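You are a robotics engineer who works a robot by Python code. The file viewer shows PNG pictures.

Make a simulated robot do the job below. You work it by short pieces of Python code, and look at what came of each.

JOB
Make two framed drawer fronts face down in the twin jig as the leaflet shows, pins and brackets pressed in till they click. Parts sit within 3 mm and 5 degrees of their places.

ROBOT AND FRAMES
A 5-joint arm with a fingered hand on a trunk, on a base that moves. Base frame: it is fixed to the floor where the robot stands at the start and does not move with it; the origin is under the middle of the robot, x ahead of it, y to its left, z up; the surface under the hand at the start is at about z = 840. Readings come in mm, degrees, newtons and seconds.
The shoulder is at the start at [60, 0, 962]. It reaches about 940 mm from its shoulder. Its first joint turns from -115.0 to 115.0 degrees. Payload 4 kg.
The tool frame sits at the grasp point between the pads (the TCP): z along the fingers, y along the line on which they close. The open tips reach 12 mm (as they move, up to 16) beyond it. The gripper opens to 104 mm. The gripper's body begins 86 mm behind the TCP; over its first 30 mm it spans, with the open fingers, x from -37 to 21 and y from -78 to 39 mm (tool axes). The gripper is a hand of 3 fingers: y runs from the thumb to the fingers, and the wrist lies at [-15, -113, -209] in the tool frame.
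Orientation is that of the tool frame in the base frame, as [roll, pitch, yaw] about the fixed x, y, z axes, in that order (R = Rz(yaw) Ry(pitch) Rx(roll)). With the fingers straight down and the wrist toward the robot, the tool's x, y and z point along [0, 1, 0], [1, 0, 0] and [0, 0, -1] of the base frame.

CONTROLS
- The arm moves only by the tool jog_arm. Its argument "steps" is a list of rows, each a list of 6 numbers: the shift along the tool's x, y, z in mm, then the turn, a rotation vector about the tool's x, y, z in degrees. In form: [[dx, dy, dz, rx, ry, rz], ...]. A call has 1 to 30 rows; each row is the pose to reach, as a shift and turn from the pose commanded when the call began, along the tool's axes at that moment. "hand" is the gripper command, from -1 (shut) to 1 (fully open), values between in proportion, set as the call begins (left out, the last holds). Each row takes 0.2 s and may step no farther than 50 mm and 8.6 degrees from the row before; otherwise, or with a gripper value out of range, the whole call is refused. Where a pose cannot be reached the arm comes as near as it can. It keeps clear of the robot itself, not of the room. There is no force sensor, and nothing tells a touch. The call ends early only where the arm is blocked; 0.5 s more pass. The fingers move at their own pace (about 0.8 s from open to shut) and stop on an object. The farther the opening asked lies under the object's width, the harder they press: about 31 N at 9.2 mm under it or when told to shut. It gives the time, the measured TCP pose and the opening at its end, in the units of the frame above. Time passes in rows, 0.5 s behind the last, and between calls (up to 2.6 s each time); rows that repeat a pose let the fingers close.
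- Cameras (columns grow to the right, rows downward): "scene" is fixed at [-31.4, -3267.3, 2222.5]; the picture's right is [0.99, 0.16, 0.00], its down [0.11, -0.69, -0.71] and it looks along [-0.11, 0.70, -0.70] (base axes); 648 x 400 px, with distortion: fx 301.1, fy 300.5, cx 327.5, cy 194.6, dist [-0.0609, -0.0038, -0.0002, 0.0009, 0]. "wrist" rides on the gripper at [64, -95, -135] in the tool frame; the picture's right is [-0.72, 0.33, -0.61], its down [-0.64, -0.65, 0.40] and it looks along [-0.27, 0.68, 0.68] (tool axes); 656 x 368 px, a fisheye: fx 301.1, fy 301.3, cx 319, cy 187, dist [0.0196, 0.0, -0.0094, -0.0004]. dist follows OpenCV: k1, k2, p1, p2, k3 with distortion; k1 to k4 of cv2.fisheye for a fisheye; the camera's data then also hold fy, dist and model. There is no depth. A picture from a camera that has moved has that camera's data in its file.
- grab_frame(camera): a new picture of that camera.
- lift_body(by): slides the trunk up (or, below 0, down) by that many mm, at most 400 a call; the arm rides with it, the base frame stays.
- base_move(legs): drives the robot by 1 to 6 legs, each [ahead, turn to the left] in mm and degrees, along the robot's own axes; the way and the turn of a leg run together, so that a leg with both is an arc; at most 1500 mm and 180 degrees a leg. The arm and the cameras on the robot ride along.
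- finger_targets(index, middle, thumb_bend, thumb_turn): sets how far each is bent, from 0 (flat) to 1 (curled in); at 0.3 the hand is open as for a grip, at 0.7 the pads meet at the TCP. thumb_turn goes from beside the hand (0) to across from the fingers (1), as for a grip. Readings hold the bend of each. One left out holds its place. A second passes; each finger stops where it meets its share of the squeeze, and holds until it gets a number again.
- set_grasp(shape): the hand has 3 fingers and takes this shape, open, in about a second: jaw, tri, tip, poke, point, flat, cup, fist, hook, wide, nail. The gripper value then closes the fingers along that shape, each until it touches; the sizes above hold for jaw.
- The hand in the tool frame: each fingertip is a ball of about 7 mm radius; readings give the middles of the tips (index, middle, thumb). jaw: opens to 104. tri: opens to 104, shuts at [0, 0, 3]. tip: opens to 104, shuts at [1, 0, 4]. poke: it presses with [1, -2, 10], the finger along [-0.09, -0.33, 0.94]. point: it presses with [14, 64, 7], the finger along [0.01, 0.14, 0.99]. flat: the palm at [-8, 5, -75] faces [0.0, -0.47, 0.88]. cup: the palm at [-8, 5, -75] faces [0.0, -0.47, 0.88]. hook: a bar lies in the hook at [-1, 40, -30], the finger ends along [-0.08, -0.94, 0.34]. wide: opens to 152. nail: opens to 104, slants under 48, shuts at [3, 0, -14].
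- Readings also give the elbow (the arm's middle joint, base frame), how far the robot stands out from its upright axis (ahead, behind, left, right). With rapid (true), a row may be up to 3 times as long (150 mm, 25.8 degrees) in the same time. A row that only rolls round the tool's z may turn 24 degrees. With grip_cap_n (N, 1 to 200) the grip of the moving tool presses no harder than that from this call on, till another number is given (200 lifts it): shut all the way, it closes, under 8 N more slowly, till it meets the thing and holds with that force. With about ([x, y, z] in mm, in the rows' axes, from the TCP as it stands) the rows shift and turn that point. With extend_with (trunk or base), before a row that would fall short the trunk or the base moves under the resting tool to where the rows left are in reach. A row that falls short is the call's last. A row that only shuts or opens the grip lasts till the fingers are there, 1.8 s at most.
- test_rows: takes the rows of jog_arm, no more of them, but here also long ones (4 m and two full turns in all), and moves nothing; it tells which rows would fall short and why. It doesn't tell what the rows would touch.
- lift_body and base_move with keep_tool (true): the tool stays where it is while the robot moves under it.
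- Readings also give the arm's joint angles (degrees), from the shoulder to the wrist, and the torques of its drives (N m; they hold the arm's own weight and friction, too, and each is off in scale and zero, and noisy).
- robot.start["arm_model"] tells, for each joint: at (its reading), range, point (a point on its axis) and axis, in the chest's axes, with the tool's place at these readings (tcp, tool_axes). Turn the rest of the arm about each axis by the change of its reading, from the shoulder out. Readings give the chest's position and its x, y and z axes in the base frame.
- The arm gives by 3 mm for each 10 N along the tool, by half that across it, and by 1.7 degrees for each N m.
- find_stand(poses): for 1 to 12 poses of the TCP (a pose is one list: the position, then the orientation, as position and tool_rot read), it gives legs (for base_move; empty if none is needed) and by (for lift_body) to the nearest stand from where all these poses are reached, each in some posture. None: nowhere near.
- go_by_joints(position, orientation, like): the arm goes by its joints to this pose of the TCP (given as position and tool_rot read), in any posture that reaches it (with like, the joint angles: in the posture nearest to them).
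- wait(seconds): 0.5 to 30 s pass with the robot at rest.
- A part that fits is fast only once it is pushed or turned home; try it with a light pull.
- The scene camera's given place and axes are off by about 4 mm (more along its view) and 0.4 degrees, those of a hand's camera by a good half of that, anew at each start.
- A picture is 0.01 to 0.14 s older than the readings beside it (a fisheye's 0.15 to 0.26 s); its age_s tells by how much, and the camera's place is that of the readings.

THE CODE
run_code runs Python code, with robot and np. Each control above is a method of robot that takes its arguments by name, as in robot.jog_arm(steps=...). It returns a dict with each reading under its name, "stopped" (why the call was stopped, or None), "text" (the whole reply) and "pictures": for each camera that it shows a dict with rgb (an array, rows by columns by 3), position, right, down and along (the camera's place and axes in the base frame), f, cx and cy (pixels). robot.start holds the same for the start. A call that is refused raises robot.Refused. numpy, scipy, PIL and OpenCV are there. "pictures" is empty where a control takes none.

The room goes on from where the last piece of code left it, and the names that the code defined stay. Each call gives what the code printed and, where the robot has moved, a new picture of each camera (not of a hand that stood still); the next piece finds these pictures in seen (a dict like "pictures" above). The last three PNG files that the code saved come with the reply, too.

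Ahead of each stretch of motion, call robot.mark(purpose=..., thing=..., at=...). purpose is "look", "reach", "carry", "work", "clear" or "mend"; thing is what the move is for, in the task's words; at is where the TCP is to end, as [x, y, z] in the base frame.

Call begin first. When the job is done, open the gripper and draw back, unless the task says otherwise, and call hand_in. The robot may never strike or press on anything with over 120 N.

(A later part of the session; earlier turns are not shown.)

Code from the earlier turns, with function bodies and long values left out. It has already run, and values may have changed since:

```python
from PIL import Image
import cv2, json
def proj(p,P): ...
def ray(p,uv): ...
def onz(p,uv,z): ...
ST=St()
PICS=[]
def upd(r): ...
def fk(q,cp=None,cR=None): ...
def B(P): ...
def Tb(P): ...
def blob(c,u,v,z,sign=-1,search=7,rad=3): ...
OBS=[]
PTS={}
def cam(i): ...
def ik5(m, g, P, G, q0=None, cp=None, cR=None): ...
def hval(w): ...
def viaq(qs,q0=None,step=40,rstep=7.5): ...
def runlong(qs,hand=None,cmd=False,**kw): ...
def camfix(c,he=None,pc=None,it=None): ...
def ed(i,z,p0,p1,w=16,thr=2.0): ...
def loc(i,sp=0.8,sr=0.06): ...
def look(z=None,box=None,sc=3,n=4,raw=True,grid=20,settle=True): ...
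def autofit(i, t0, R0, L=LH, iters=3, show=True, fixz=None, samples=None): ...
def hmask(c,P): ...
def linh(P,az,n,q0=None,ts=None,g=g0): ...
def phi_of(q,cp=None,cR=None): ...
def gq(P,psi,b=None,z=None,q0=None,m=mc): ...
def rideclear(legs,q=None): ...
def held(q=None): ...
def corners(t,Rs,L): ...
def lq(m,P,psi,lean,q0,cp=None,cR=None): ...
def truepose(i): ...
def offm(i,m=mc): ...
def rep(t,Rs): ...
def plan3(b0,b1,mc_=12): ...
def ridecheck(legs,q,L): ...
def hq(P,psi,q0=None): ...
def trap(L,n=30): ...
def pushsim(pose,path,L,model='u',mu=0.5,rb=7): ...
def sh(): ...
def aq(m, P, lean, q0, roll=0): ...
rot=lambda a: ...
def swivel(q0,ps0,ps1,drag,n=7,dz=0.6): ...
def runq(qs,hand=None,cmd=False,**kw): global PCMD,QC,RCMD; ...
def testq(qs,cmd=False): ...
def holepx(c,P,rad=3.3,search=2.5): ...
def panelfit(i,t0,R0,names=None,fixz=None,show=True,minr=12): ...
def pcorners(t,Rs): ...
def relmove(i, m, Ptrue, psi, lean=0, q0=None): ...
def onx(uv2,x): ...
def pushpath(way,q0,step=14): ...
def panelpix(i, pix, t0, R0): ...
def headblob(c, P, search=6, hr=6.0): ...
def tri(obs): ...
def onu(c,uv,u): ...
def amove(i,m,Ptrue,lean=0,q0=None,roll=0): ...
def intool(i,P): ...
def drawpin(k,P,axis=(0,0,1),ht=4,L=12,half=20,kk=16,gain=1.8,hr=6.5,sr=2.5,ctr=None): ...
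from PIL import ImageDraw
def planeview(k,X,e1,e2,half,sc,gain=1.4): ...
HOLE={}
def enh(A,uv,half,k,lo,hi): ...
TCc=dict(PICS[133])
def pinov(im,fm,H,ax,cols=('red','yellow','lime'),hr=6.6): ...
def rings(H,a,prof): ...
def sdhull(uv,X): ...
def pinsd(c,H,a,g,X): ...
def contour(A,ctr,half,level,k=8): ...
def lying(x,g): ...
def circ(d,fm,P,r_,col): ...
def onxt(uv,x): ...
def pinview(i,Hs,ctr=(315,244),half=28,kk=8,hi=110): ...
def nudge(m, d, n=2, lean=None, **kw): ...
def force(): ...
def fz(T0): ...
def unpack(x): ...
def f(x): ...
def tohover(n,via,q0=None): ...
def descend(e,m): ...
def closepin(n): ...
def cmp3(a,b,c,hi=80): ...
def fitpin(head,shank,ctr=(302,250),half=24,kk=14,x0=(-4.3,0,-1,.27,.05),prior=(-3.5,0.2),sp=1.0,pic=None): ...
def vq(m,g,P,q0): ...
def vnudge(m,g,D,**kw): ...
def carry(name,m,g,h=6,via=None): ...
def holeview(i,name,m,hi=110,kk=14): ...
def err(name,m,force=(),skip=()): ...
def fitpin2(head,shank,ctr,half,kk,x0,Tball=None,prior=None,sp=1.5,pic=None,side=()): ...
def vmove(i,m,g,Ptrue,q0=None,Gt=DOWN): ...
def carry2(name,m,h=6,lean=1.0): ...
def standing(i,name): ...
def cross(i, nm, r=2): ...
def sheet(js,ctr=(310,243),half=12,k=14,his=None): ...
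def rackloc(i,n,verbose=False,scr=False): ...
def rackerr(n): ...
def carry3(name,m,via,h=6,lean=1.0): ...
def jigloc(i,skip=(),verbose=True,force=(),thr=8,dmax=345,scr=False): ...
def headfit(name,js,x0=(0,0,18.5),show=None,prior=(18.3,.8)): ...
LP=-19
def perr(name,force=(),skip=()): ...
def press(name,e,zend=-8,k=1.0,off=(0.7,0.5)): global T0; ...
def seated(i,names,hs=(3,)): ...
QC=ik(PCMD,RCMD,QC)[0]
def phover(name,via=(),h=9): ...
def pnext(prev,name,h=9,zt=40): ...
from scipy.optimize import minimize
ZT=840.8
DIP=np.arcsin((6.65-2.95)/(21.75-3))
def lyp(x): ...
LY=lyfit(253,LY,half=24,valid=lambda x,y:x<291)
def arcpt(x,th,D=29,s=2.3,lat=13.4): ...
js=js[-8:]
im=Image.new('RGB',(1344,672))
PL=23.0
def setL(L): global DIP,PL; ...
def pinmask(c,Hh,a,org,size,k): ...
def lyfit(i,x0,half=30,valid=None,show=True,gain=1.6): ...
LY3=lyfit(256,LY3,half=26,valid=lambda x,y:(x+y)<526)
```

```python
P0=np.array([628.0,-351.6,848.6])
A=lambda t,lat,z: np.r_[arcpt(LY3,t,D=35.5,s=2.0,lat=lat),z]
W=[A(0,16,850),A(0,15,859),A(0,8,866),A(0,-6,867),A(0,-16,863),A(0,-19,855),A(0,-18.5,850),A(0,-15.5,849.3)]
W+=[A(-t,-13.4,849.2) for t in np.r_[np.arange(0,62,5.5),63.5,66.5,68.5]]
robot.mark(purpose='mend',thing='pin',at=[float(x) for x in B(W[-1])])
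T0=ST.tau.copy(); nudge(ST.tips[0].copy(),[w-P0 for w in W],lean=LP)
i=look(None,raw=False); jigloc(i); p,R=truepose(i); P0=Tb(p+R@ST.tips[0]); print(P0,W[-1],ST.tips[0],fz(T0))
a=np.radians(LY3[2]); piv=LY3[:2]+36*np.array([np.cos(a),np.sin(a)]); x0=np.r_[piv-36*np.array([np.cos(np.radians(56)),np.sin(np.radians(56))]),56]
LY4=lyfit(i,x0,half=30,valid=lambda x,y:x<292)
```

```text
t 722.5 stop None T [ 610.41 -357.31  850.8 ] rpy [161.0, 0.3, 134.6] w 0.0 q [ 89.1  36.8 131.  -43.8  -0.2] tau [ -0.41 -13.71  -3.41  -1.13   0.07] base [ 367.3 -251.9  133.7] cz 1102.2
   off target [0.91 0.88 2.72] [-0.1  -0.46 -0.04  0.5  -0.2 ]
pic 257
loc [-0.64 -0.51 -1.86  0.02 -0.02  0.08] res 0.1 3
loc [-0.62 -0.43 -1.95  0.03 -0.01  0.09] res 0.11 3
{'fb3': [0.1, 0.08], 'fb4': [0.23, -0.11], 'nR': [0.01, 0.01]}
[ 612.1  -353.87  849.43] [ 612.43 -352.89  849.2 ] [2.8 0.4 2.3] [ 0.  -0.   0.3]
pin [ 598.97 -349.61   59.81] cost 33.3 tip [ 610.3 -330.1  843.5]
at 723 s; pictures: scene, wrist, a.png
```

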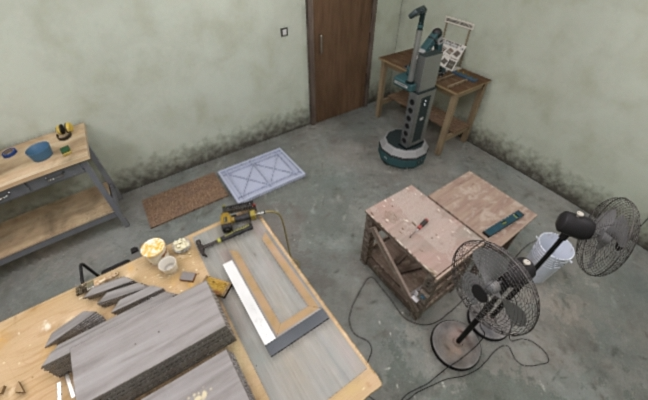

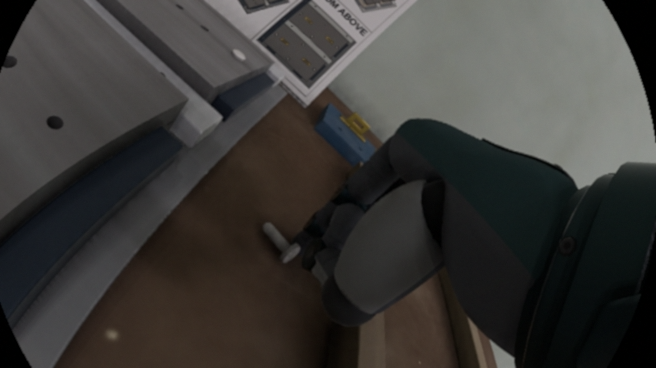

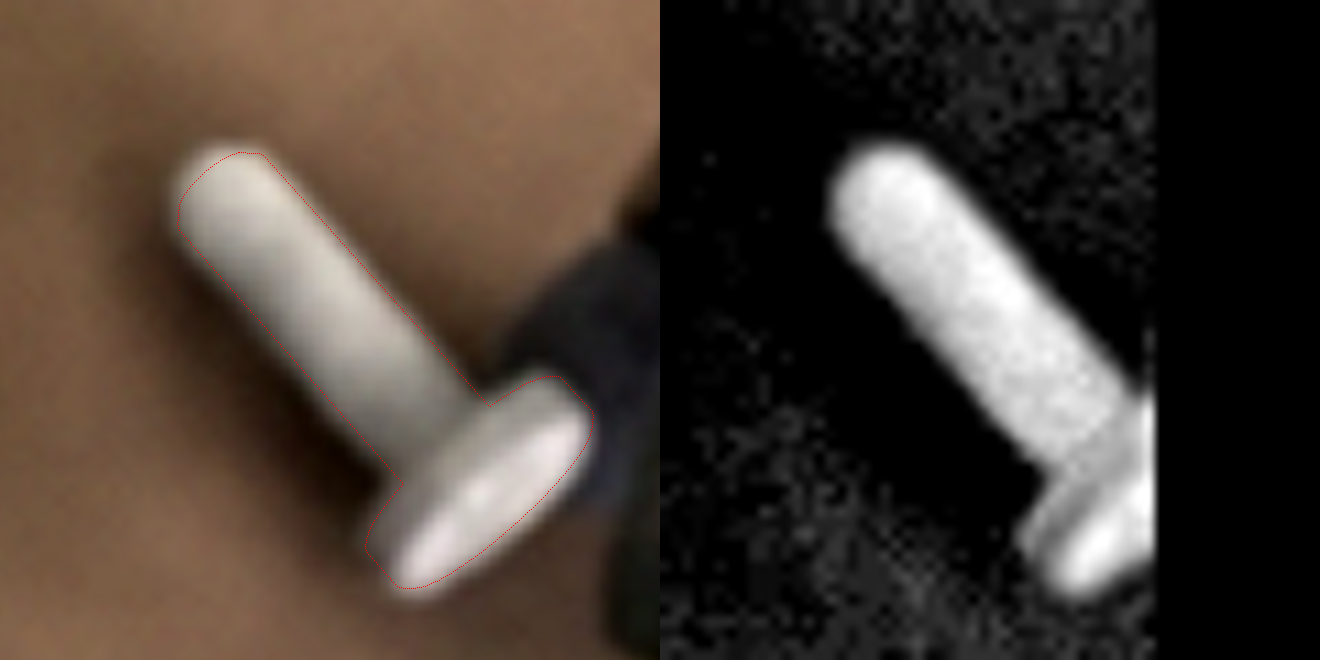

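```python
mr=np.array([0.5,-1.2,3.1]); gy=np.array([0.04,1,0.05]); gy/=np.linalg.norm(gy)
def pinchq(P,az,q0):
    ps=np.radians(az-90); q,e_=ik5(mr,gy,B(P),B([np.cos(ps),np.sin(ps),0]),q0); assert e_<.3,e_; return q
Hh,d=lyp(LY4); PH=Hh+1.8*d; print(PH)
robot.mark(purpose='reach',thing='pin',at=[float(x) for x in B(PH)])
b=np.radians(LY4[2]); back=np.array([np.sin(b),-np.cos(b),0])
nudge(ST.tips[0].copy(),[back*2.5+[0,0,2],back*3+[0,0,18],back*0+[0,0,46]],lean=LP)
r=upd(robot.set_grasp(shape='tip')); print(ST.tips)
qh=pinchq(PH+[0,0,16],LY4[2]-2,np.array([89.,38,125,-30,45])); qm=pinchq(PH+[0,0,38],LY4[2]-2,qh); print(qh,phi_of(qh,ST.cp,ST.cR))
runlong(viaq([qm,qh],QC,step=30),hand=hval(25),cmd=True,grip_cap_n=200)
i=look(None,raw=True); print(ST.tips,ST.w)
```

```text
[ 599.86 -348.08  847.56]
t 724.1 stop None T [ 611.33 -357.36  896.9 ] rpy [161.0, 0.3, 134.5] w 0.0 q [ 89.1  28.5 132.7 -37.1  -0.2] tau [ -0.98 -11.94  -4.46  -0.97   0.11] base [ 367.3 -251.9  133.7] cz 1102.1
   off target [0.4  0.74 2.41] [-0.1  -0.46 -0.06  0.63 -0.2 ]
[[  0.   56.1   3. ]
 [ -9.1  -3.4 -47.5]
 [ -0.3 -56.9   2.1]]
[ 90.64  33.08 132.3  -33.9   45.44] -32.2579515540652
t 727.4 stop None T [ 601.26 -347.78  867.9 ] rpy [178.8, -32.0, 99.3] w 23.7 q [ 90.5  32.5 132.1 -32.9  45.2] tau [ -0.38 -12.92  -3.6   -0.94   0.08] base [ 367.2 -251.9  133.7] cz 1102.2
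   off target [1.08 1.14 3.21] [-0.14 -0.58 -0.2   1.   -0.24]
pic 258
[[  0.5  19.4   4.3]
 [ -9.5  -3.  -46.8]
 [  0.5 -21.2   3. ]] 25.7
at 728 s; pictures: scene, wrist, a.png
```

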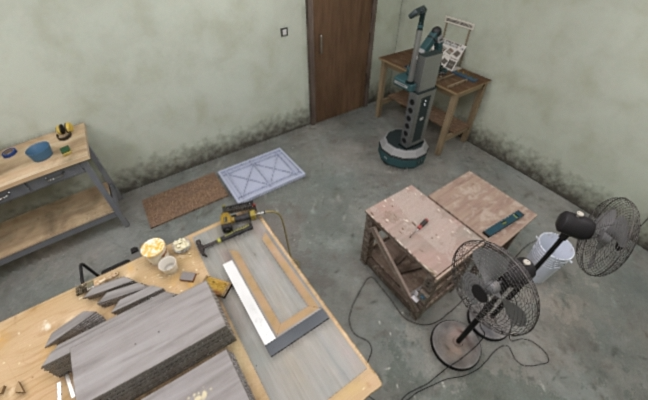

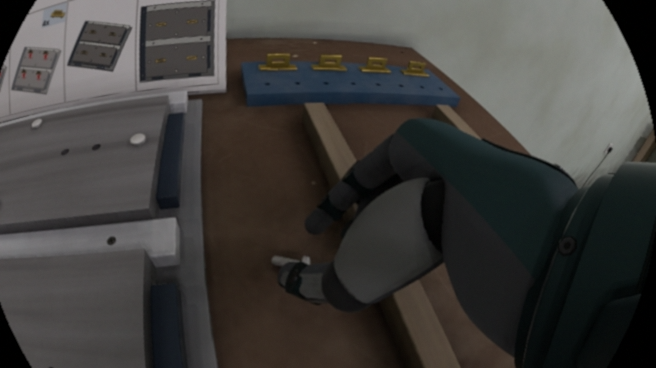

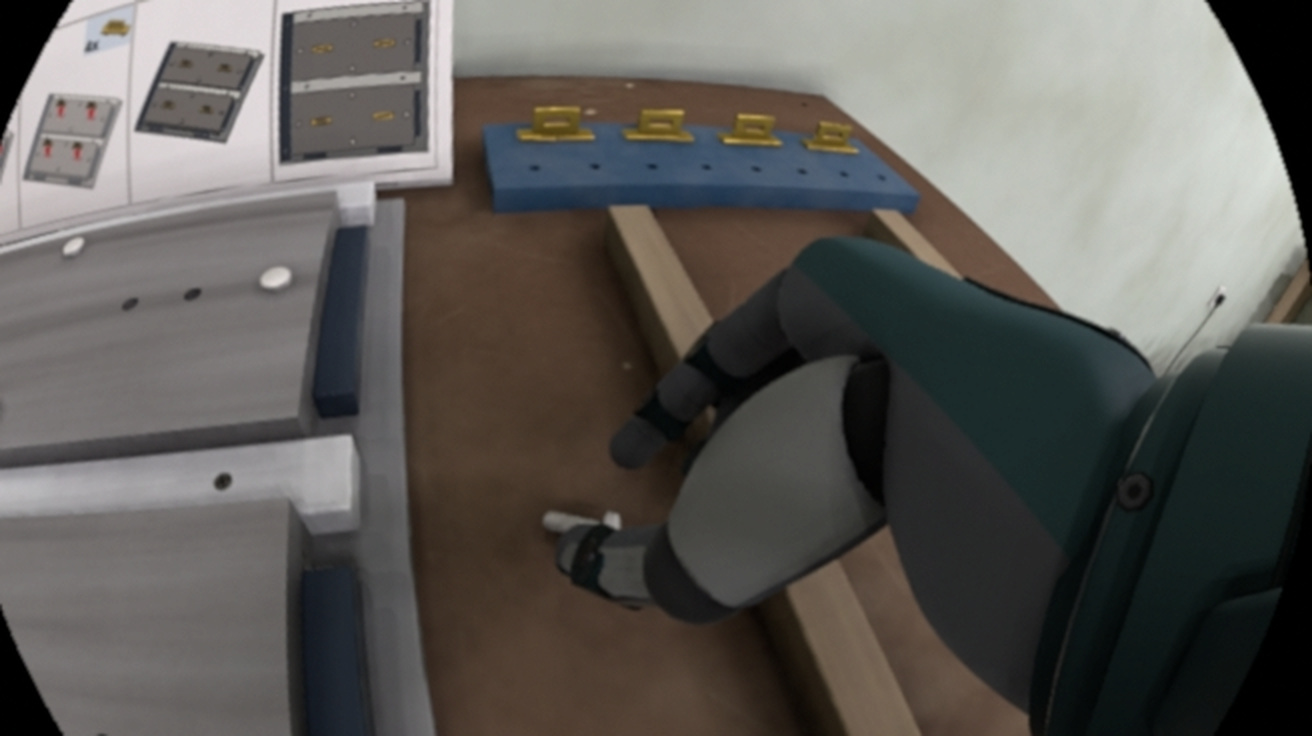

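```python
def jigloc2(i,names=('fb3','fb4','smR','nb3','nb4','nR'),rack=True,sp=2):
    for it in range(2):
        c=cam(i); OBS[:]=[o for o in OBS if not(o[0]==i)]; out={}
        for n in names:
            P=HOLE[n]; uv=proj(c,B(P))
            if not(8<uv[0]<648 and 8<uv[1]<360): continue
            b=blob(c,P[0],P[1],P[2],-1,4 if it==0 else 2,4 if n[1]=='b' else 3)
            if b is not None and b[2]>8 and np.isfinite(b[0]).all(): OBS.append((i,'h'+n,b[0],None)); out[n]=(b[1]-P[:2]).round(2).tolist()
        if rack:
            for k in (0,3,6):
                P=Tb(PTS['rh%d'%k]); b=blob(c,P[0],P[1],P[2],-1,5 if it==0 else 3,3)
                if b is not None and b[2]>5: OBS.append((i,'rh%d'%k,b[0],None)); out[k]=(b[1]-P[:2]).round(2).tolist()
        loc(i,sp,.15)
    print(out)
jigloc2(258)
LY5=lyfit(258,LY4,half=28,valid=lambda x,y:(y<263)&(y>240)&(x<318))
p,R=truepose(258); Hh,d=lyp(LY5); print(Tb(p+R@mr)-(Hh+1.8*d))
```

```text
loc [-0.48 -0.04 -0.26 -0.01 -0.02  0.02] res 0.33 6
loc [-0.48 -0.04 -0.26 -0.01 -0.02  0.02] res 0.33 6
{'fb3': [0.1, -0.08], 'fb4': [0.27, -0.07], 'smR': [-0.24, 0.16], 0: [-0.64, -0.22], 3: [0.13, -0.01], 6: [0.51, 0.19]}
pin [ 598.34 -350.1    59.21] cost 10.7 tip [ 609.9 -330.7  843.5]
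[ 2.07  1.32 19.25]
at 728 s; pictures: a.png
```

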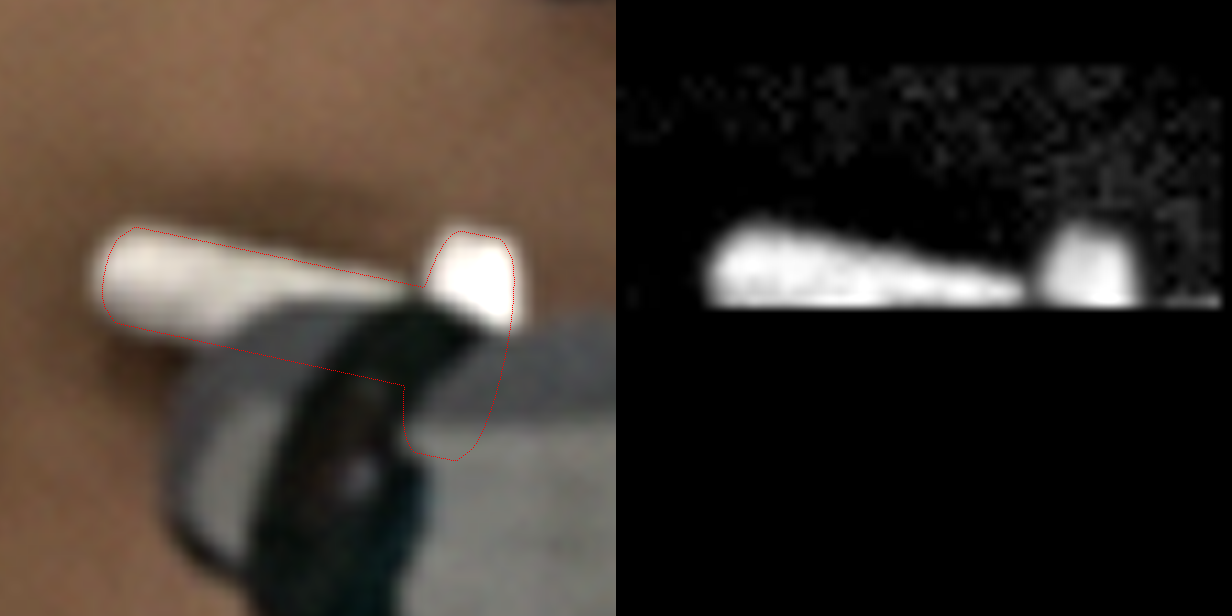

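```python
T0=ST.tau.copy()
vnudge(mr,gy,[[-1.2,-.8,-5],[-2.1,-1.4,-10],[-2.1,-1.4,-14.5],[-2.1,-1.4,-17.8]])
i=look(None,raw=False); jigloc2(i)
LY6=lyfit(i,LY5,half=28,valid=lambda x,y:(y<258)&(y>232+(x>300)*2)&(x<319))
p,R=truepose(i); Hh,d=lyp(LY6); print(Tb(p+R@mr)-(Hh+1.6*d),fz(T0)); 
def tipsinpin(i,x):
    p,R=truepose(i); Hh,d=lyp(x); l=np.cross([0,0,1],d); l/=np.linalg.norm(l); n=np.cross(d,l)
    for t in PICS[i]['tips'][[0,2]]:
        X=Tb(p+R@t); print('s,lat,n',(np.array([d,l,n])@(X-Hh)).round(1),'height %.1f'%(X[2]-ZT))
tipsinpin(i,LY6)
```

```text
t 729.1 stop None T [ 599.97 -350.98  851.8 ] rpy [178.7, -31.9, 99.3] w 26.1 q [ 90.6  35.4 131.8 -35.3  45.1] tau [ -1.56 -11.56  -2.94  -0.4   -0.01] base [ 367.3 -251.9  133.7] cz 1102.3
   off target [0.27 1.52 3.96] [-0.19 -0.74 -0.09  1.14 -0.11]
pic 259
loc [-0.32  0.6  -1.27 -0.05 -0.01  0.09] res 0.22 6
loc [-0.32  0.6  -1.27 -0.05 -0.02  0.09] res 0.22 6
{'fb3': [0.07, -0.12], 'fb4': [0.19, 0.02], 'smR': [-0.13, 0.09], 0: [-0.21, -0.08], 3: [-0.25, 0.01], 6: [0.56, 0.03]}
pin [ 598.74 -350.28   59.78] cost 15.5 tip [ 610.1 -330.8  843.5]
[-0.28  0.89  3.43] [-0.9 -1.6  5. ]
s,lat,n [  0.4 -19.9   2.6] height 9.6
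s,lat,n [ 3.3 19.3  3.6] height 10.0
at 730 s; pictures: scene, wrist, a.png
```

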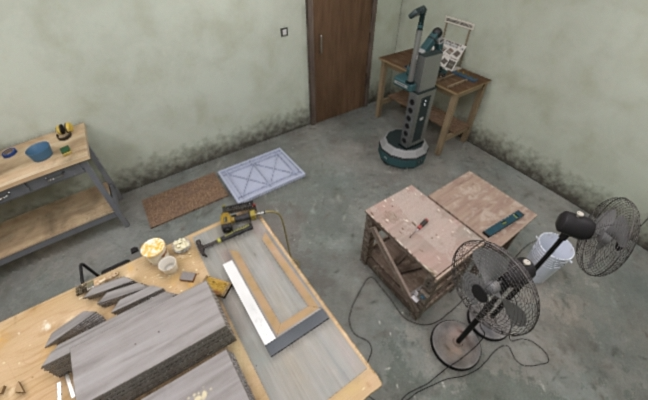

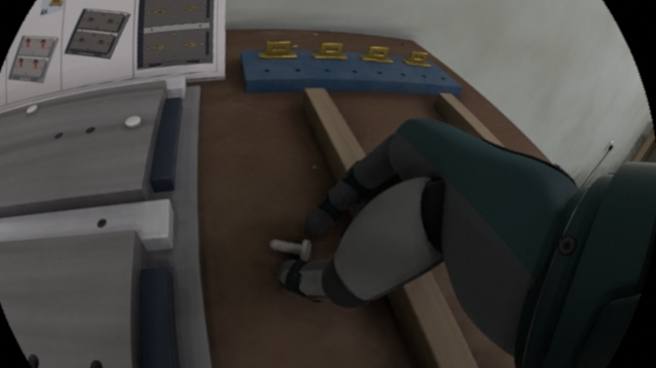

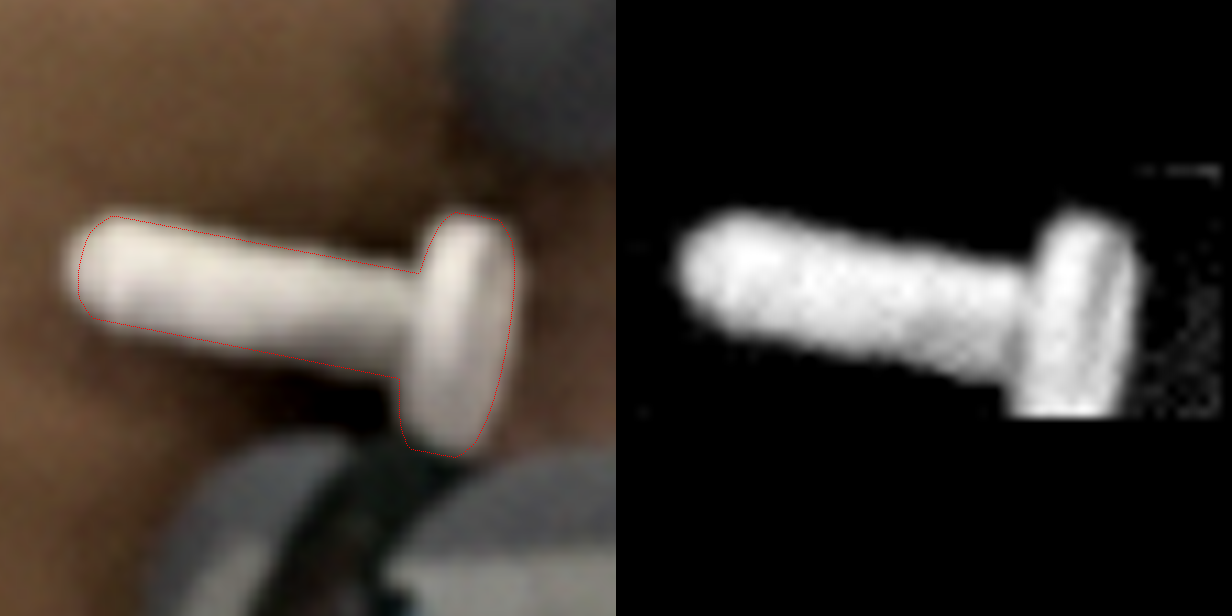

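```python
print(ST.tips)
vnudge(mr,gy,[[0,-.2,1.0]]*3,hand=-1,grip_cap_n=4)
i=look(None,raw=False); jigloc2(i); print(ST.tips,ST.w,fz(T0))
LY7=lyfit(i,LY6,half=28,valid=lambda x,y:(y<250)&(y>236)&(x<319))
tipsinpin(i,LY7)
```

```text
[[  0.5  19.4   4.3]
 [ -9.5  -3.  -46.8]
 [  0.6 -19.9   3. ]]
t 731.2 stop None T [ 598.48 -350.37  850.9 ] rpy [178.7, -31.9, 99.3] w 6.3 q [ 90.6  35.4 131.7 -35.4  45.2] tau [ -0.1  -11.08  -2.8   -0.47  -0.09] base [ 367.2 -251.9  133.7] cz 1101.1
   off target [2.01 2.14 3.33] [-0.21 -0.55 -0.23  0.87  0.02]
pic 260
loc [-0.46  0.92 -1.03 -0.03 -0.07  0.1 ] res 0.28 6
loc [-0.46  0.91 -1.03 -0.03 -0.07  0.1 ] res 0.28 6
{'fb3': [0.1, -0.04], 'fb4': [0.25, -0.03], 'smR': [-0.15, 0.11], 0: [-0.47, -0.06], 3: [-0.27, -0.01], 6: [0.82, -0.05]}
[[  1.3   8.6   4.6]
 [ -9.   -3.1 -53.7]
 [  2.7 -12.9   3.3]] 6.4 [0.5 1.  3.1]
pin [ 598.76 -351.19   65.37] cost 94.9 tip [ 608.2 -330.7  843.5]
s,lat,n [ 2.4 -9.4  2.4] height 9.0
s,lat,n [ 6.6 11.7  4.6] height 10.4
at 732 s; pictures: scene, wrist, a.png
```

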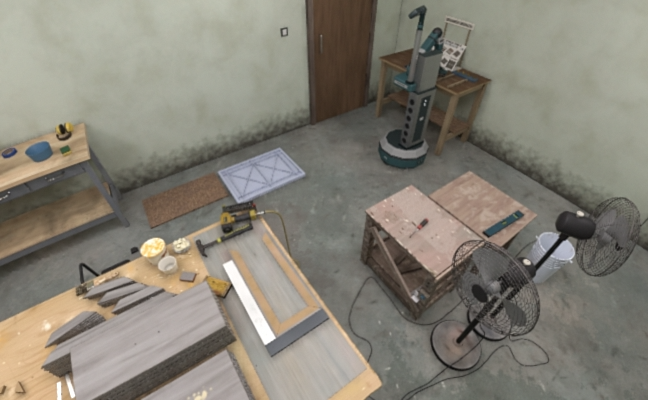

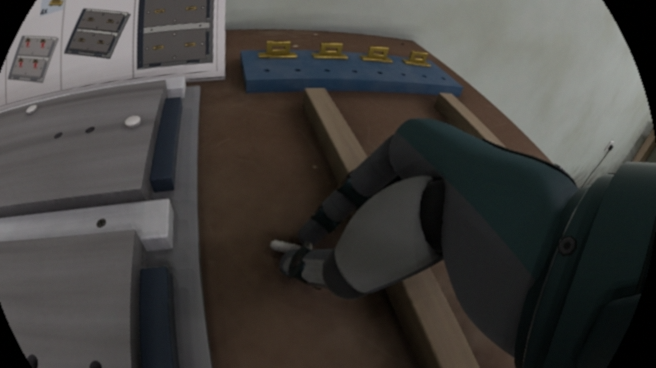

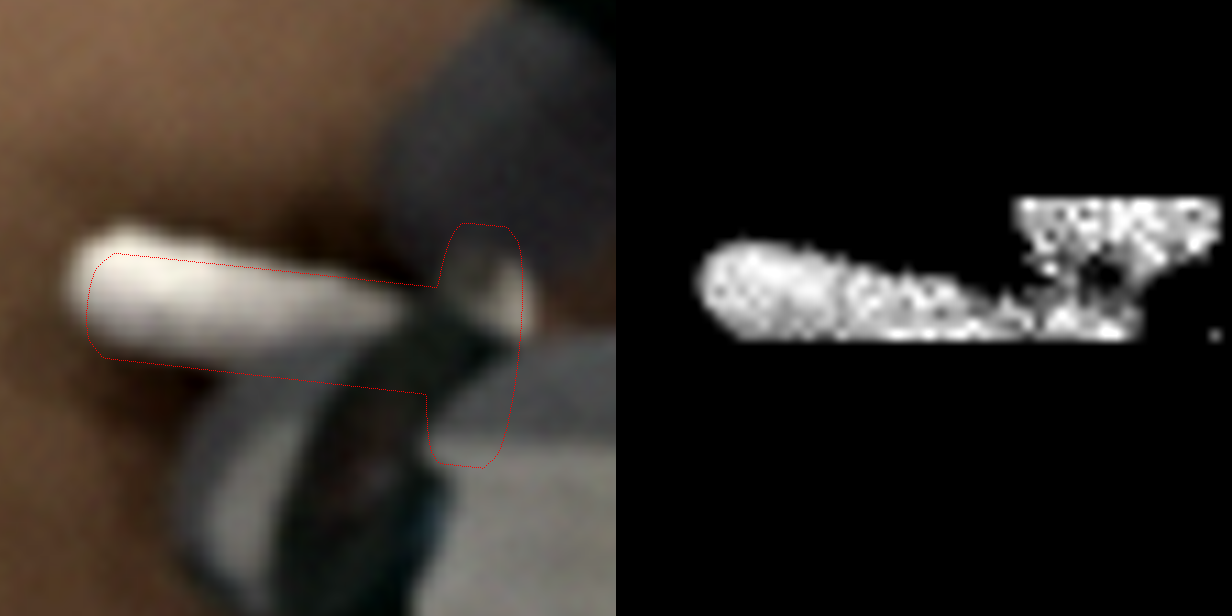

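```python
robot.mark(purpose='carry',thing='pin',at=[float(x) for x in B(HOLE['nR']+[0,0,18])])
vnudge(mr,gy,[[0,0,4],[0,0,9],[0,0,14]])
i=look(None,raw=False); print(ST.tips,ST.w,fz(T0))
im=Image.new('RGB',(1344,672)); im.paste(enh(PICS[260]['rgb'],(295,248),28,12,3,70),(0,0)); im.paste(enh(PICS[i]['rgb'],(295,248),28,12,3,70),(672,0)); im.save('a.png')
```

```text
t 732.8 stop None T [ 600.45 -349.92  863.9 ] rpy [178.6, -31.8, 99.3] w 0.2 q [ 90.7  33.2 132.2 -33.6  45.1] tau [ -0.8  -12.53  -3.91  -1.11   0.05] base [ 367.3 -251.9  133.7] cz 1101.1
   off target [1.67 0.86 1.1 ] [-0.11 -0.19 -0.33  0.71 -0.08]
pic 261
[[  1.9   4.4   4.2]
 [ -8.7  -4.3 -50.9]
 [ -0.1  -7.1   3.4]] 0.2 [-0.7 -0.2  0.6]
at 733 s; pictures: scene, wrist, a.png
```

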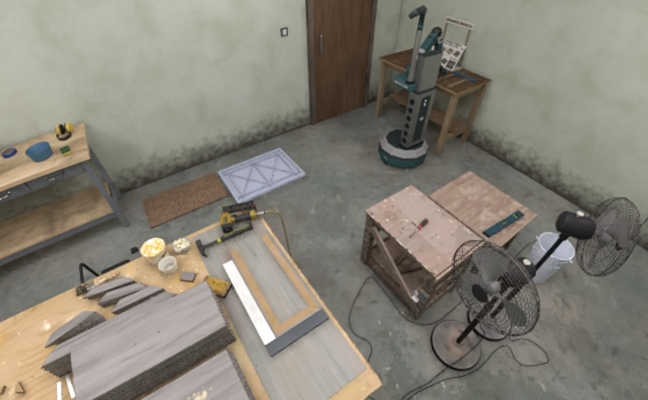

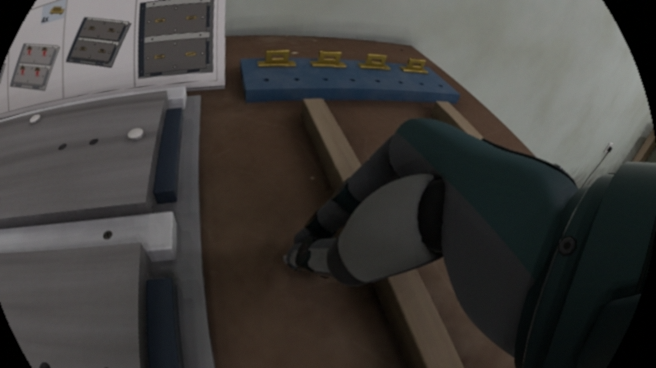

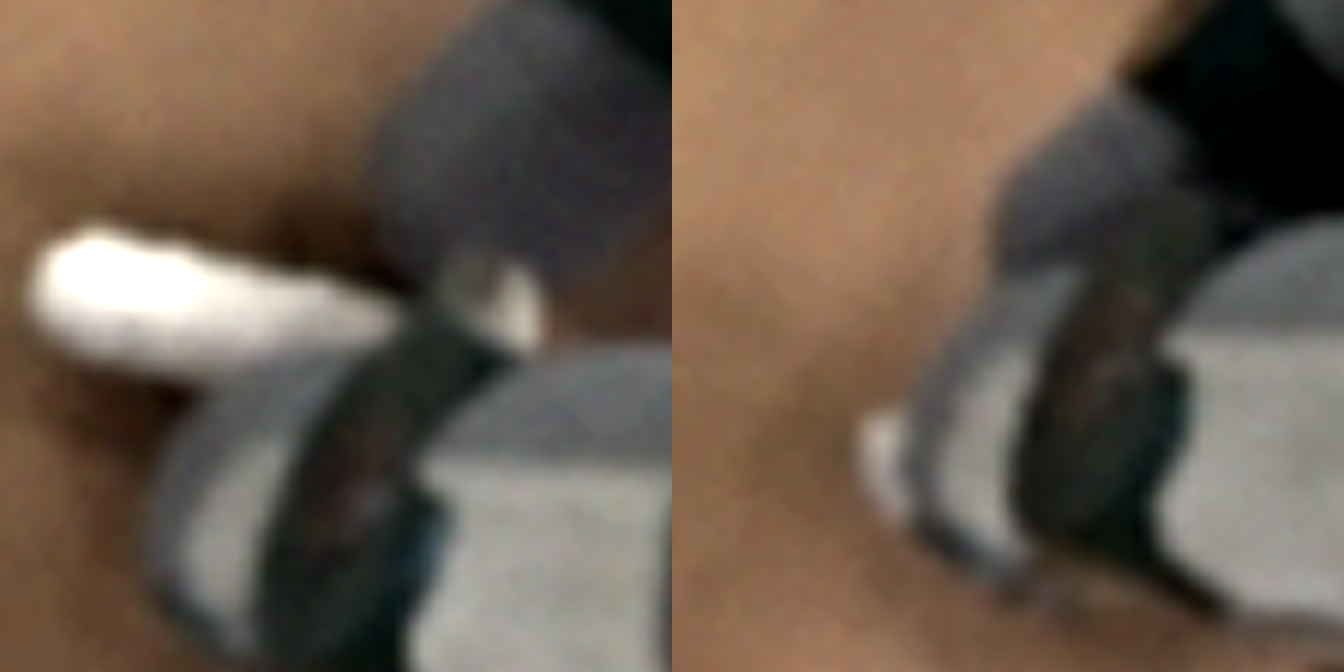

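```python
robot.mark(purpose='mend',thing='pin',at=[float(x) for x in B([600,-347,876])])
vnudge(mr,gy,[[1,2,8],[2,4,17]])
r=upd(robot.set_grasp(shape='nail')); print(ST.tips)
i=look(None,raw=True); jigloc2(i)
LY7=lyfit(i,[595,-357,60],half=28)
```

```text
t 734.3 stop None T [ 602.45 -346.84  881.  ] rpy [178.7, -32.4, 99.3] w 0.2 q [ 90.3  30.4 132.5 -31.4  45.7] tau [ -0.95 -12.56  -4.04  -1.12   0.07] base [ 367.2 -251.9  133.7] cz 1101.4
   off target [1.79 0.64 1.54] [-0.08 -0.2  -0.39  0.78 -0.13]
[[ -0.2  54.6   3.6]
 [ -9.2  -4.5 -48.8]
 [ -0.4 -56.7   1.7]]
pic 262
loc [ 0.9   0.88  0.32 -0.02 -0.11  0.  ] res 0.32 6
loc [ 0.9   0.88  0.32 -0.02 -0.11  0.  ] res 0.32 6
{'fb3': [0.06, 0.0], 'fb4': [0.23, -0.09], 'smR': [-0.13, 0.08], 0: [-0.24, 0.08], 3: [-0.3, -0.29], 6: [0.52, 0.24]}
pin [ 594.27 -358.6    59.12] cost 551.6 tip [ 605.9 -339.2  843.5]
at 736 s; pictures: scene, wrist, a.png
```

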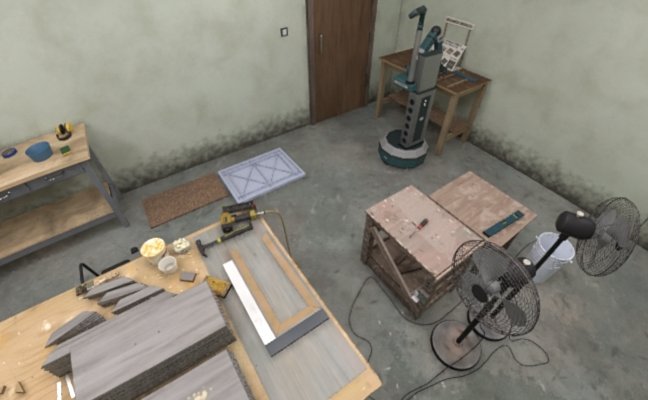

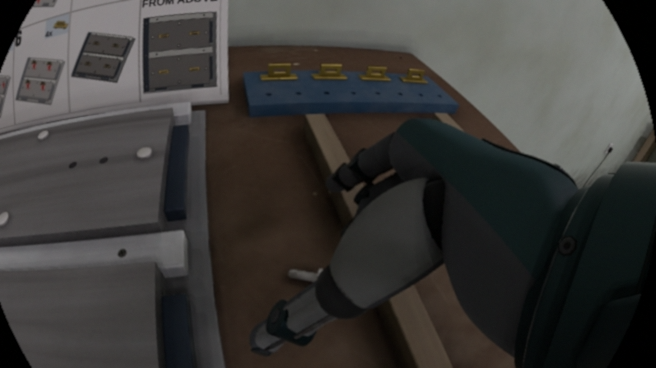

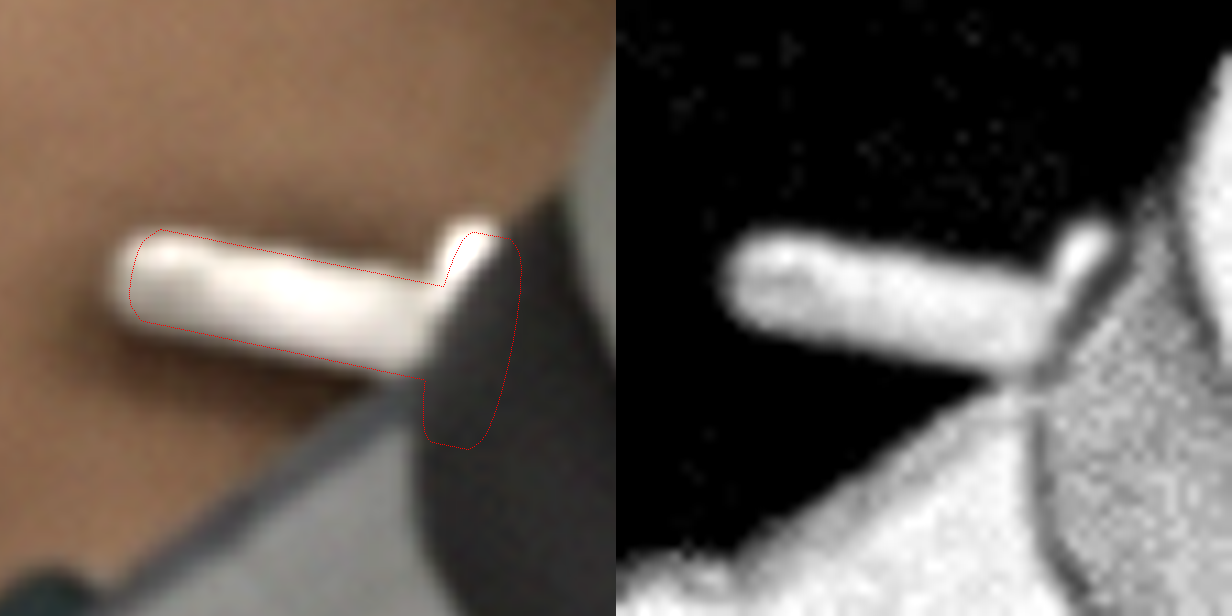

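```python
setL(24)
LY7=lyfit(262,[595,-357,60],half=28,valid=lambda x,y:(x+1.15*y<636)&(x<322))
def onx(uv,x):
    d=ray(TCc,np.array([uv],float))[0]; o=np.array(TCc['position']); return o+d*(x-o[0])/d[0]
print('middle DIP',onx((352,233),-9),'PIP',onx((364,197),-9),'index DIP',onx((345,187),3))
c=cam(262)
for uv in [(306,115),(322,160),(345,215),(380,310),(396,345)]: print(uv,Tb(onz(c,uv,840.8)[0]).round(1),Tb(onz(c,uv,864)[0]).round(1))
t=enh(PICS[262]['rgb'],(370,200),90,4,3,90); t.save('b.png')
```

```text
pin [ 594.76 -358.8    61.35] cost 67.0 tip [ 606.1 -338.1  843.5]
middle DIP [ -9.     7.55 -24.67] PIP [ -9.    37.35 -24.5 ] index DIP [  3.    38.71 -18.63]
(306, 115) [ 801.8 -402.1  840.8] [ 766.2 -390.1  864. ]
(322, 160) [ 720.1 -397.3  840.8] [ 694.5 -385.9  864. ]
(345, 215) [ 650.1 -396.3  840.8] [ 633.1 -385.   864. ]
(380, 310) [ 564.7 -392.4  840.8] [ 558.1 -381.6  864. ]
(396, 345) [ 537.6 -393.4  840.8] [ 534.4 -382.5  864. ]
at 736 s; pictures: a.png, b.png
```

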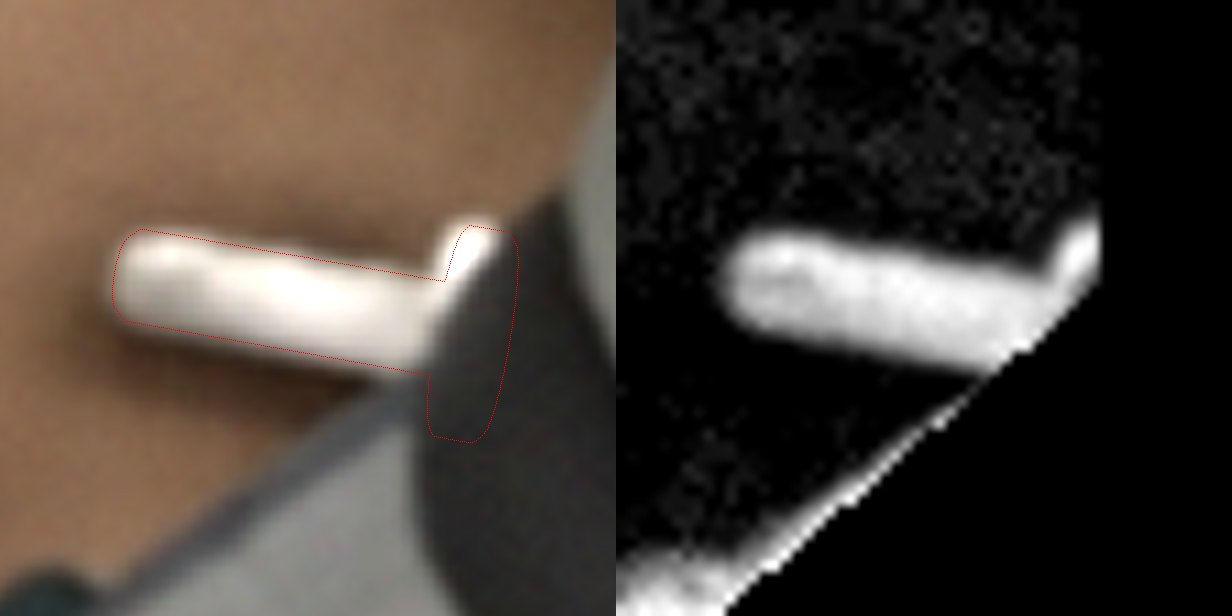

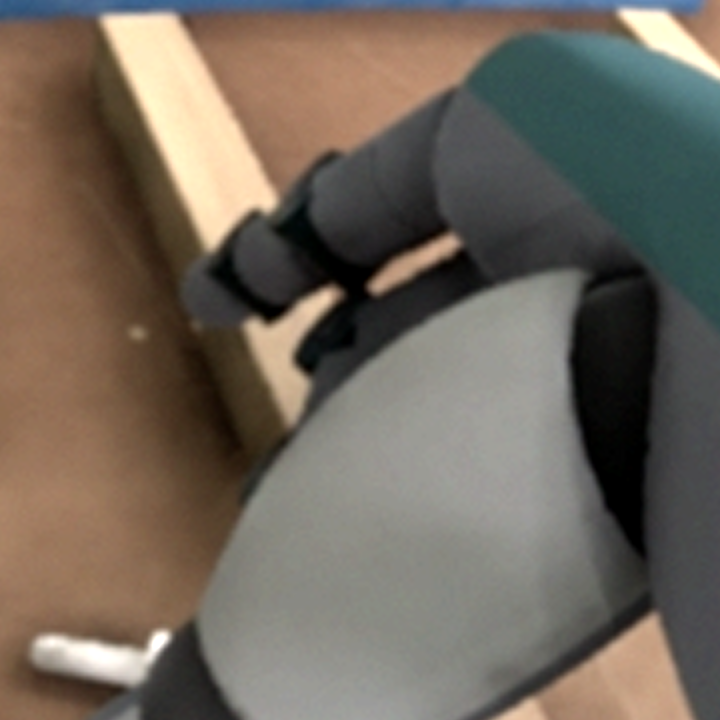

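```python
r=upd(robot.set_grasp(shape='tip'))
LY7=np.array([594.6,-358.4,60.8]); Hh,d=lyp(LY7)
mr=np.array([0.9,-1.2,3.3]); gy=np.array([0.0,1,0.0])
PS=Hh+11.5*d; PS[2]=ZT+8.0
robot.mark(purpose='mend',thing='pin',at=[float(x) for x in B(PS)])
p,R=truepose(262); p0,R0=fk(QC); off=Tb(p+R@mr-p0-R0@mr); print('true minus commanded',off)
qh=pinchq(PS-off+[0,0,6],64,QC); qm=pinchq(PS-off+[0,0,20],64,qh); print(qh,phi_of(qh,ST.cp,ST.cR))
qq=viaq([qm,qh],QC,step=9)
runlong(qq,hand=hval(18),cmd=True,grip_cap_n=200); T0=ST.tau.copy()
i=look(None,raw=False); jigloc2(i); print(ST.tips,ST.w)
LY8=lyfit(i,LY7,half=28,valid=lambda x,y:(y<259)&(y>236)&(x<326)); tipsinpin(i,LY8)
```

```text
true minus commanded [1.89 1.24 2.36]
[ 90.35  32.53 128.08 -22.37  32.39] -20.900060760771268
t 738.2 stop None T [ 599.48 -351.21  856.6 ] rpy [-179.6, -20.7, 108.2] w 24.7 q [ 90.3  32.3 127.6 -21.3  32.1] tau [ -0.25 -13.36  -4.33  -0.84   0.07] base [ 367.2 -251.9  133.7] cz 1101.4
   off target [1.63 0.39 1.78] [-0.05 -0.23 -0.48  1.07 -0.29]
pic 263
loc [-0.67 -0.18  0.09 -0.1  -0.08  0.02] res 0.96 8
loc [-0.67 -0.18  0.09 -0.1  -0.08  0.02] res 0.97 8
{'fb3': [0.05, -0.21], 'fb4': [0.23, -0.0], 'smR': [0.06, 0.35], 'nb4': [0.15, -0.65], 'nR': [-0.1, 0.15], 0: [-1.08, -0.12], 3: [-0.16, 0.05], 6: [0.79, 0.19]}
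[[  1.6  11.7   3.6]
 [ -8.8  -5.  -47.3]
 [  1.  -14.5   2.3]] 18.2
pin [ 594.66 -358.77   61.7 ] cost 115.8 tip [ 605.8 -338.   843.5]
s,lat,n [ 10.6 -12.4   9.1] height 14.1
s,lat,n [ 8.3 13.7  9.9] height 15.3
at 739 s; pictures: scene, wrist, a.png
```

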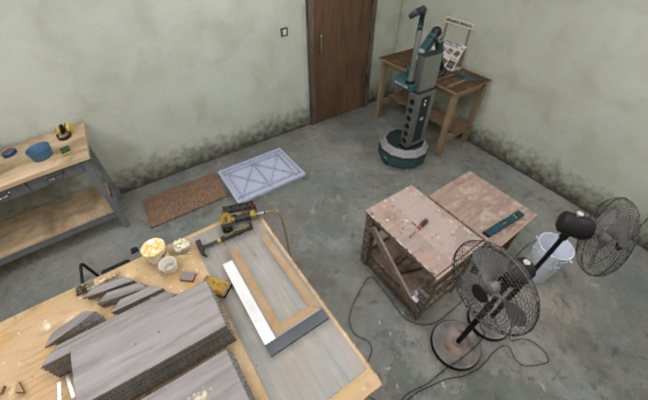

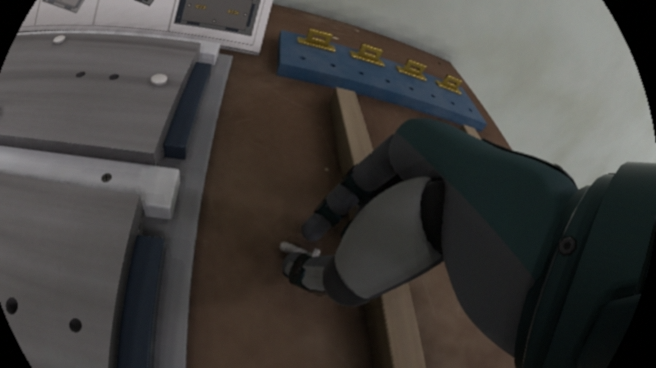

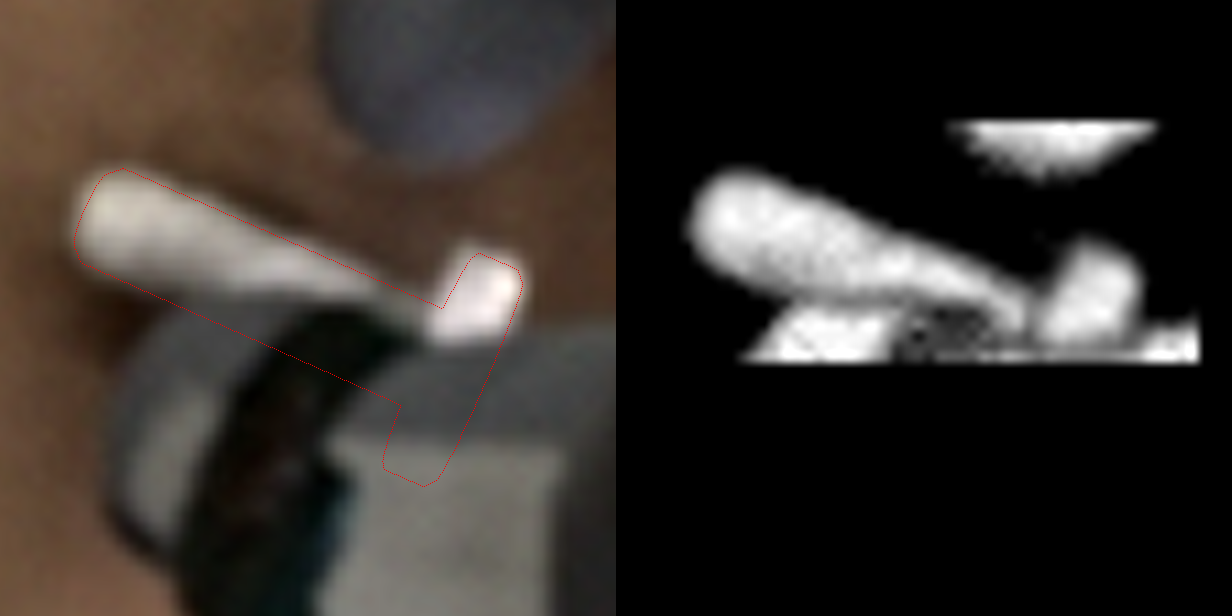

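```python
T0=ST.tau.copy(); dd=np.r_[d[:2],0]/np.linalg.norm(d[:2]); ll=np.cross([0,0,1],dd)
vnudge(mr,gy,[dd*.6-ll*.5+[0,0,-3.5],dd*.8-ll*.6+[0,0,-7.5]])
i=look(None,raw=False); jigloc2(i,names=('fb3','fb4','smR')); print(ST.tips,ST.w,fz(T0),ST.tau-T0)
tipsinpin(i,LY8)
t=enh(PICS[i]['rgb'],(305,248),32,11,3,70); dr=ImageDraw.Draw(t); fm=lambda p:((np.array(p)-[305-32,248-32])*11-.5)
for tp in ST.tips[[0,2]]: circ(dr,fm,tp,6.75,'lime')
t.save('a.png')
```

```text
t 739.6 stop None T [ 601.32 -351.03  852.2 ] rpy [-179.9, -20.7, 108.3] w 19.1 q [ 90.2  33.3 127.2 -21.9  32.2] tau [-1.07 -9.85 -3.25 -0.25 -0.03] base [ 367.3 -251.9  133.7] cz 1101.5
   off target [1.49 0.73 4.37] [-0.11 -0.58 -0.48  1.43 -0.25]
pic 264
loc [-0.36 -0.05 -0.02 -0.09 -0.12  0.  ] res 0.35 6
loc [-0.36 -0.05 -0.02 -0.09 -0.12  0.  ] res 0.35 6
{'fb3': [0.14, -0.07], 'fb4': [0.19, 0.0], 'smR': [-0.17, 0.12], 0: [-0.51, -0.37], 3: [-0.13, 0.2], 6: [0.78, -0.09]}
[[  0.2  16.    4. ]
 [ -8.8  -5.  -47.3]
 [ -0.1 -16.5   3.1]] 19.3 [-0.6 -1.   5.7] [-0.5   2.75  1.36  0.67 -0.09]
s,lat,n [ 11.5 -17.2   3.5] height 8.4
s,lat,n [ 9.4 15.3  3.9] height 9.3
at 740 s; pictures: scene, wrist, a.png
```

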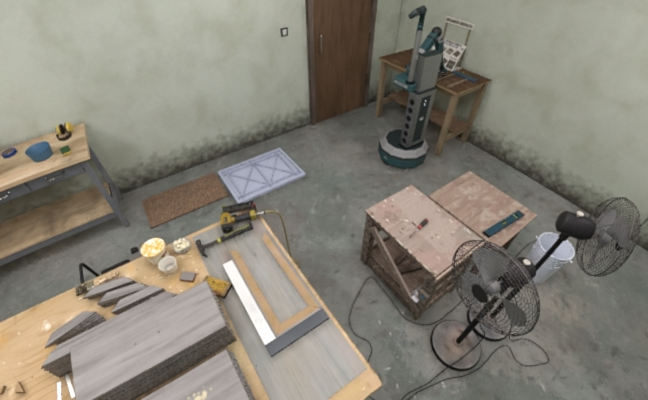

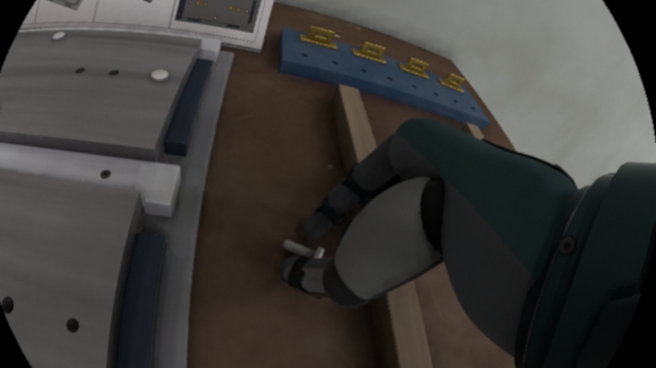

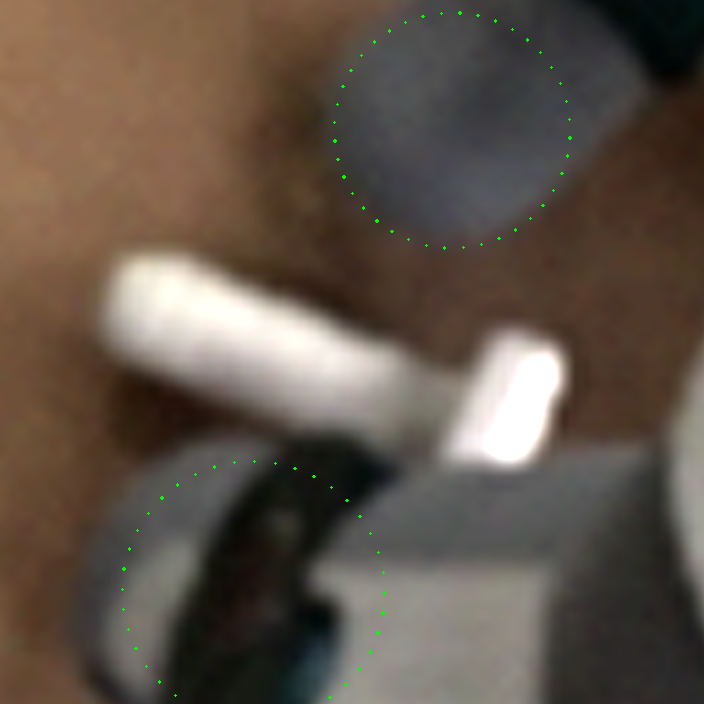

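```python
vnudge(mr,gy,[[0,0,1.8]]*3,hand=-1,grip_cap_n=4)
print(ST.tips,ST.w,fz(T0))
vnudge(mr,gy,[dd*k+[0,0,z] for k,z in ((3,.8),(8,1.),(13,1.),(18,1.),(21,1.))])
i=look(None,raw=False); jigloc2(i,names=('fb3','fb4','smR')); print(ST.tips,ST.w,fz(T0))
LY9=lyfit(i,np.r_[LY8[:2]+dd[:2]*21,63],half=28,valid=lambda x,y:(y<250)&(y>236)&(x<300)); tipsinpin(i,LY9)
```

```text
t 741.2 stop None T [ 601.32 -351.17  852.4 ] rpy [-179.8, -20.6, 108.3] w 0.0 q [ 90.2  33.1 127.4 -21.9  32.2] tau [ -0.56 -12.    -3.54  -0.64  -0.01] base [ 367.2 -251.9  133.7] cz 1101.4
   off target [1.24 0.94 2.72] [-0.11 -0.47 -0.34  1.18 -0.25]
[[  0.4   7.8   5.4]
 [ -8.8  -5.  -47.3]
 [  0.4  -9.4   3.8]] 0.0 [-0.1  0.1  2.6]
t 742.7 stop None T [ 611.04 -332.76  853.5 ] rpy [-179.9, -22.5, 108.3] w 0.0 q [ 88.3  34.2 125.8 -22.4  34.6] tau [ -1.51 -11.84  -3.89  -0.51   0.04] base [ 367.3 -251.9  133.7] cz 1101.4
   off target [1.67 0.61 2.57] [-0.09 -0.32 -0.43  0.99 -0.44]
pic 265
loc [-0.88  0.06 -0.72 -0.03 -0.05 -0.  ] res 0.3 6
loc [-0.88  0.07 -0.72 -0.03 -0.05 -0.  ] res 0.3 6
{'fb3': [0.05, -0.03], 'fb4': [0.24, -0.03], 'smR': [-0.11, 0.07], 0: [-0.55, 0.05], 3: [-0.08, -0.08], 6: [0.74, -0.15]}
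[[  2.1   5.9   3.9]
 [ -8.9  -3.4 -55.6]
 [  0.8  -7.4   2.6]] 0.0 [ 0.7 -1.1  1.8]
pin [ 623.91 -341.19  122.71] cost 17.9 tip [ 611.2 -321.3  843.5]
s,lat,n [10.   0.9  5.3] height 10.5
s,lat,n [20.2  9.3  7.9] height 11.2
at 743 s; pictures: scene, wrist, a.png
```

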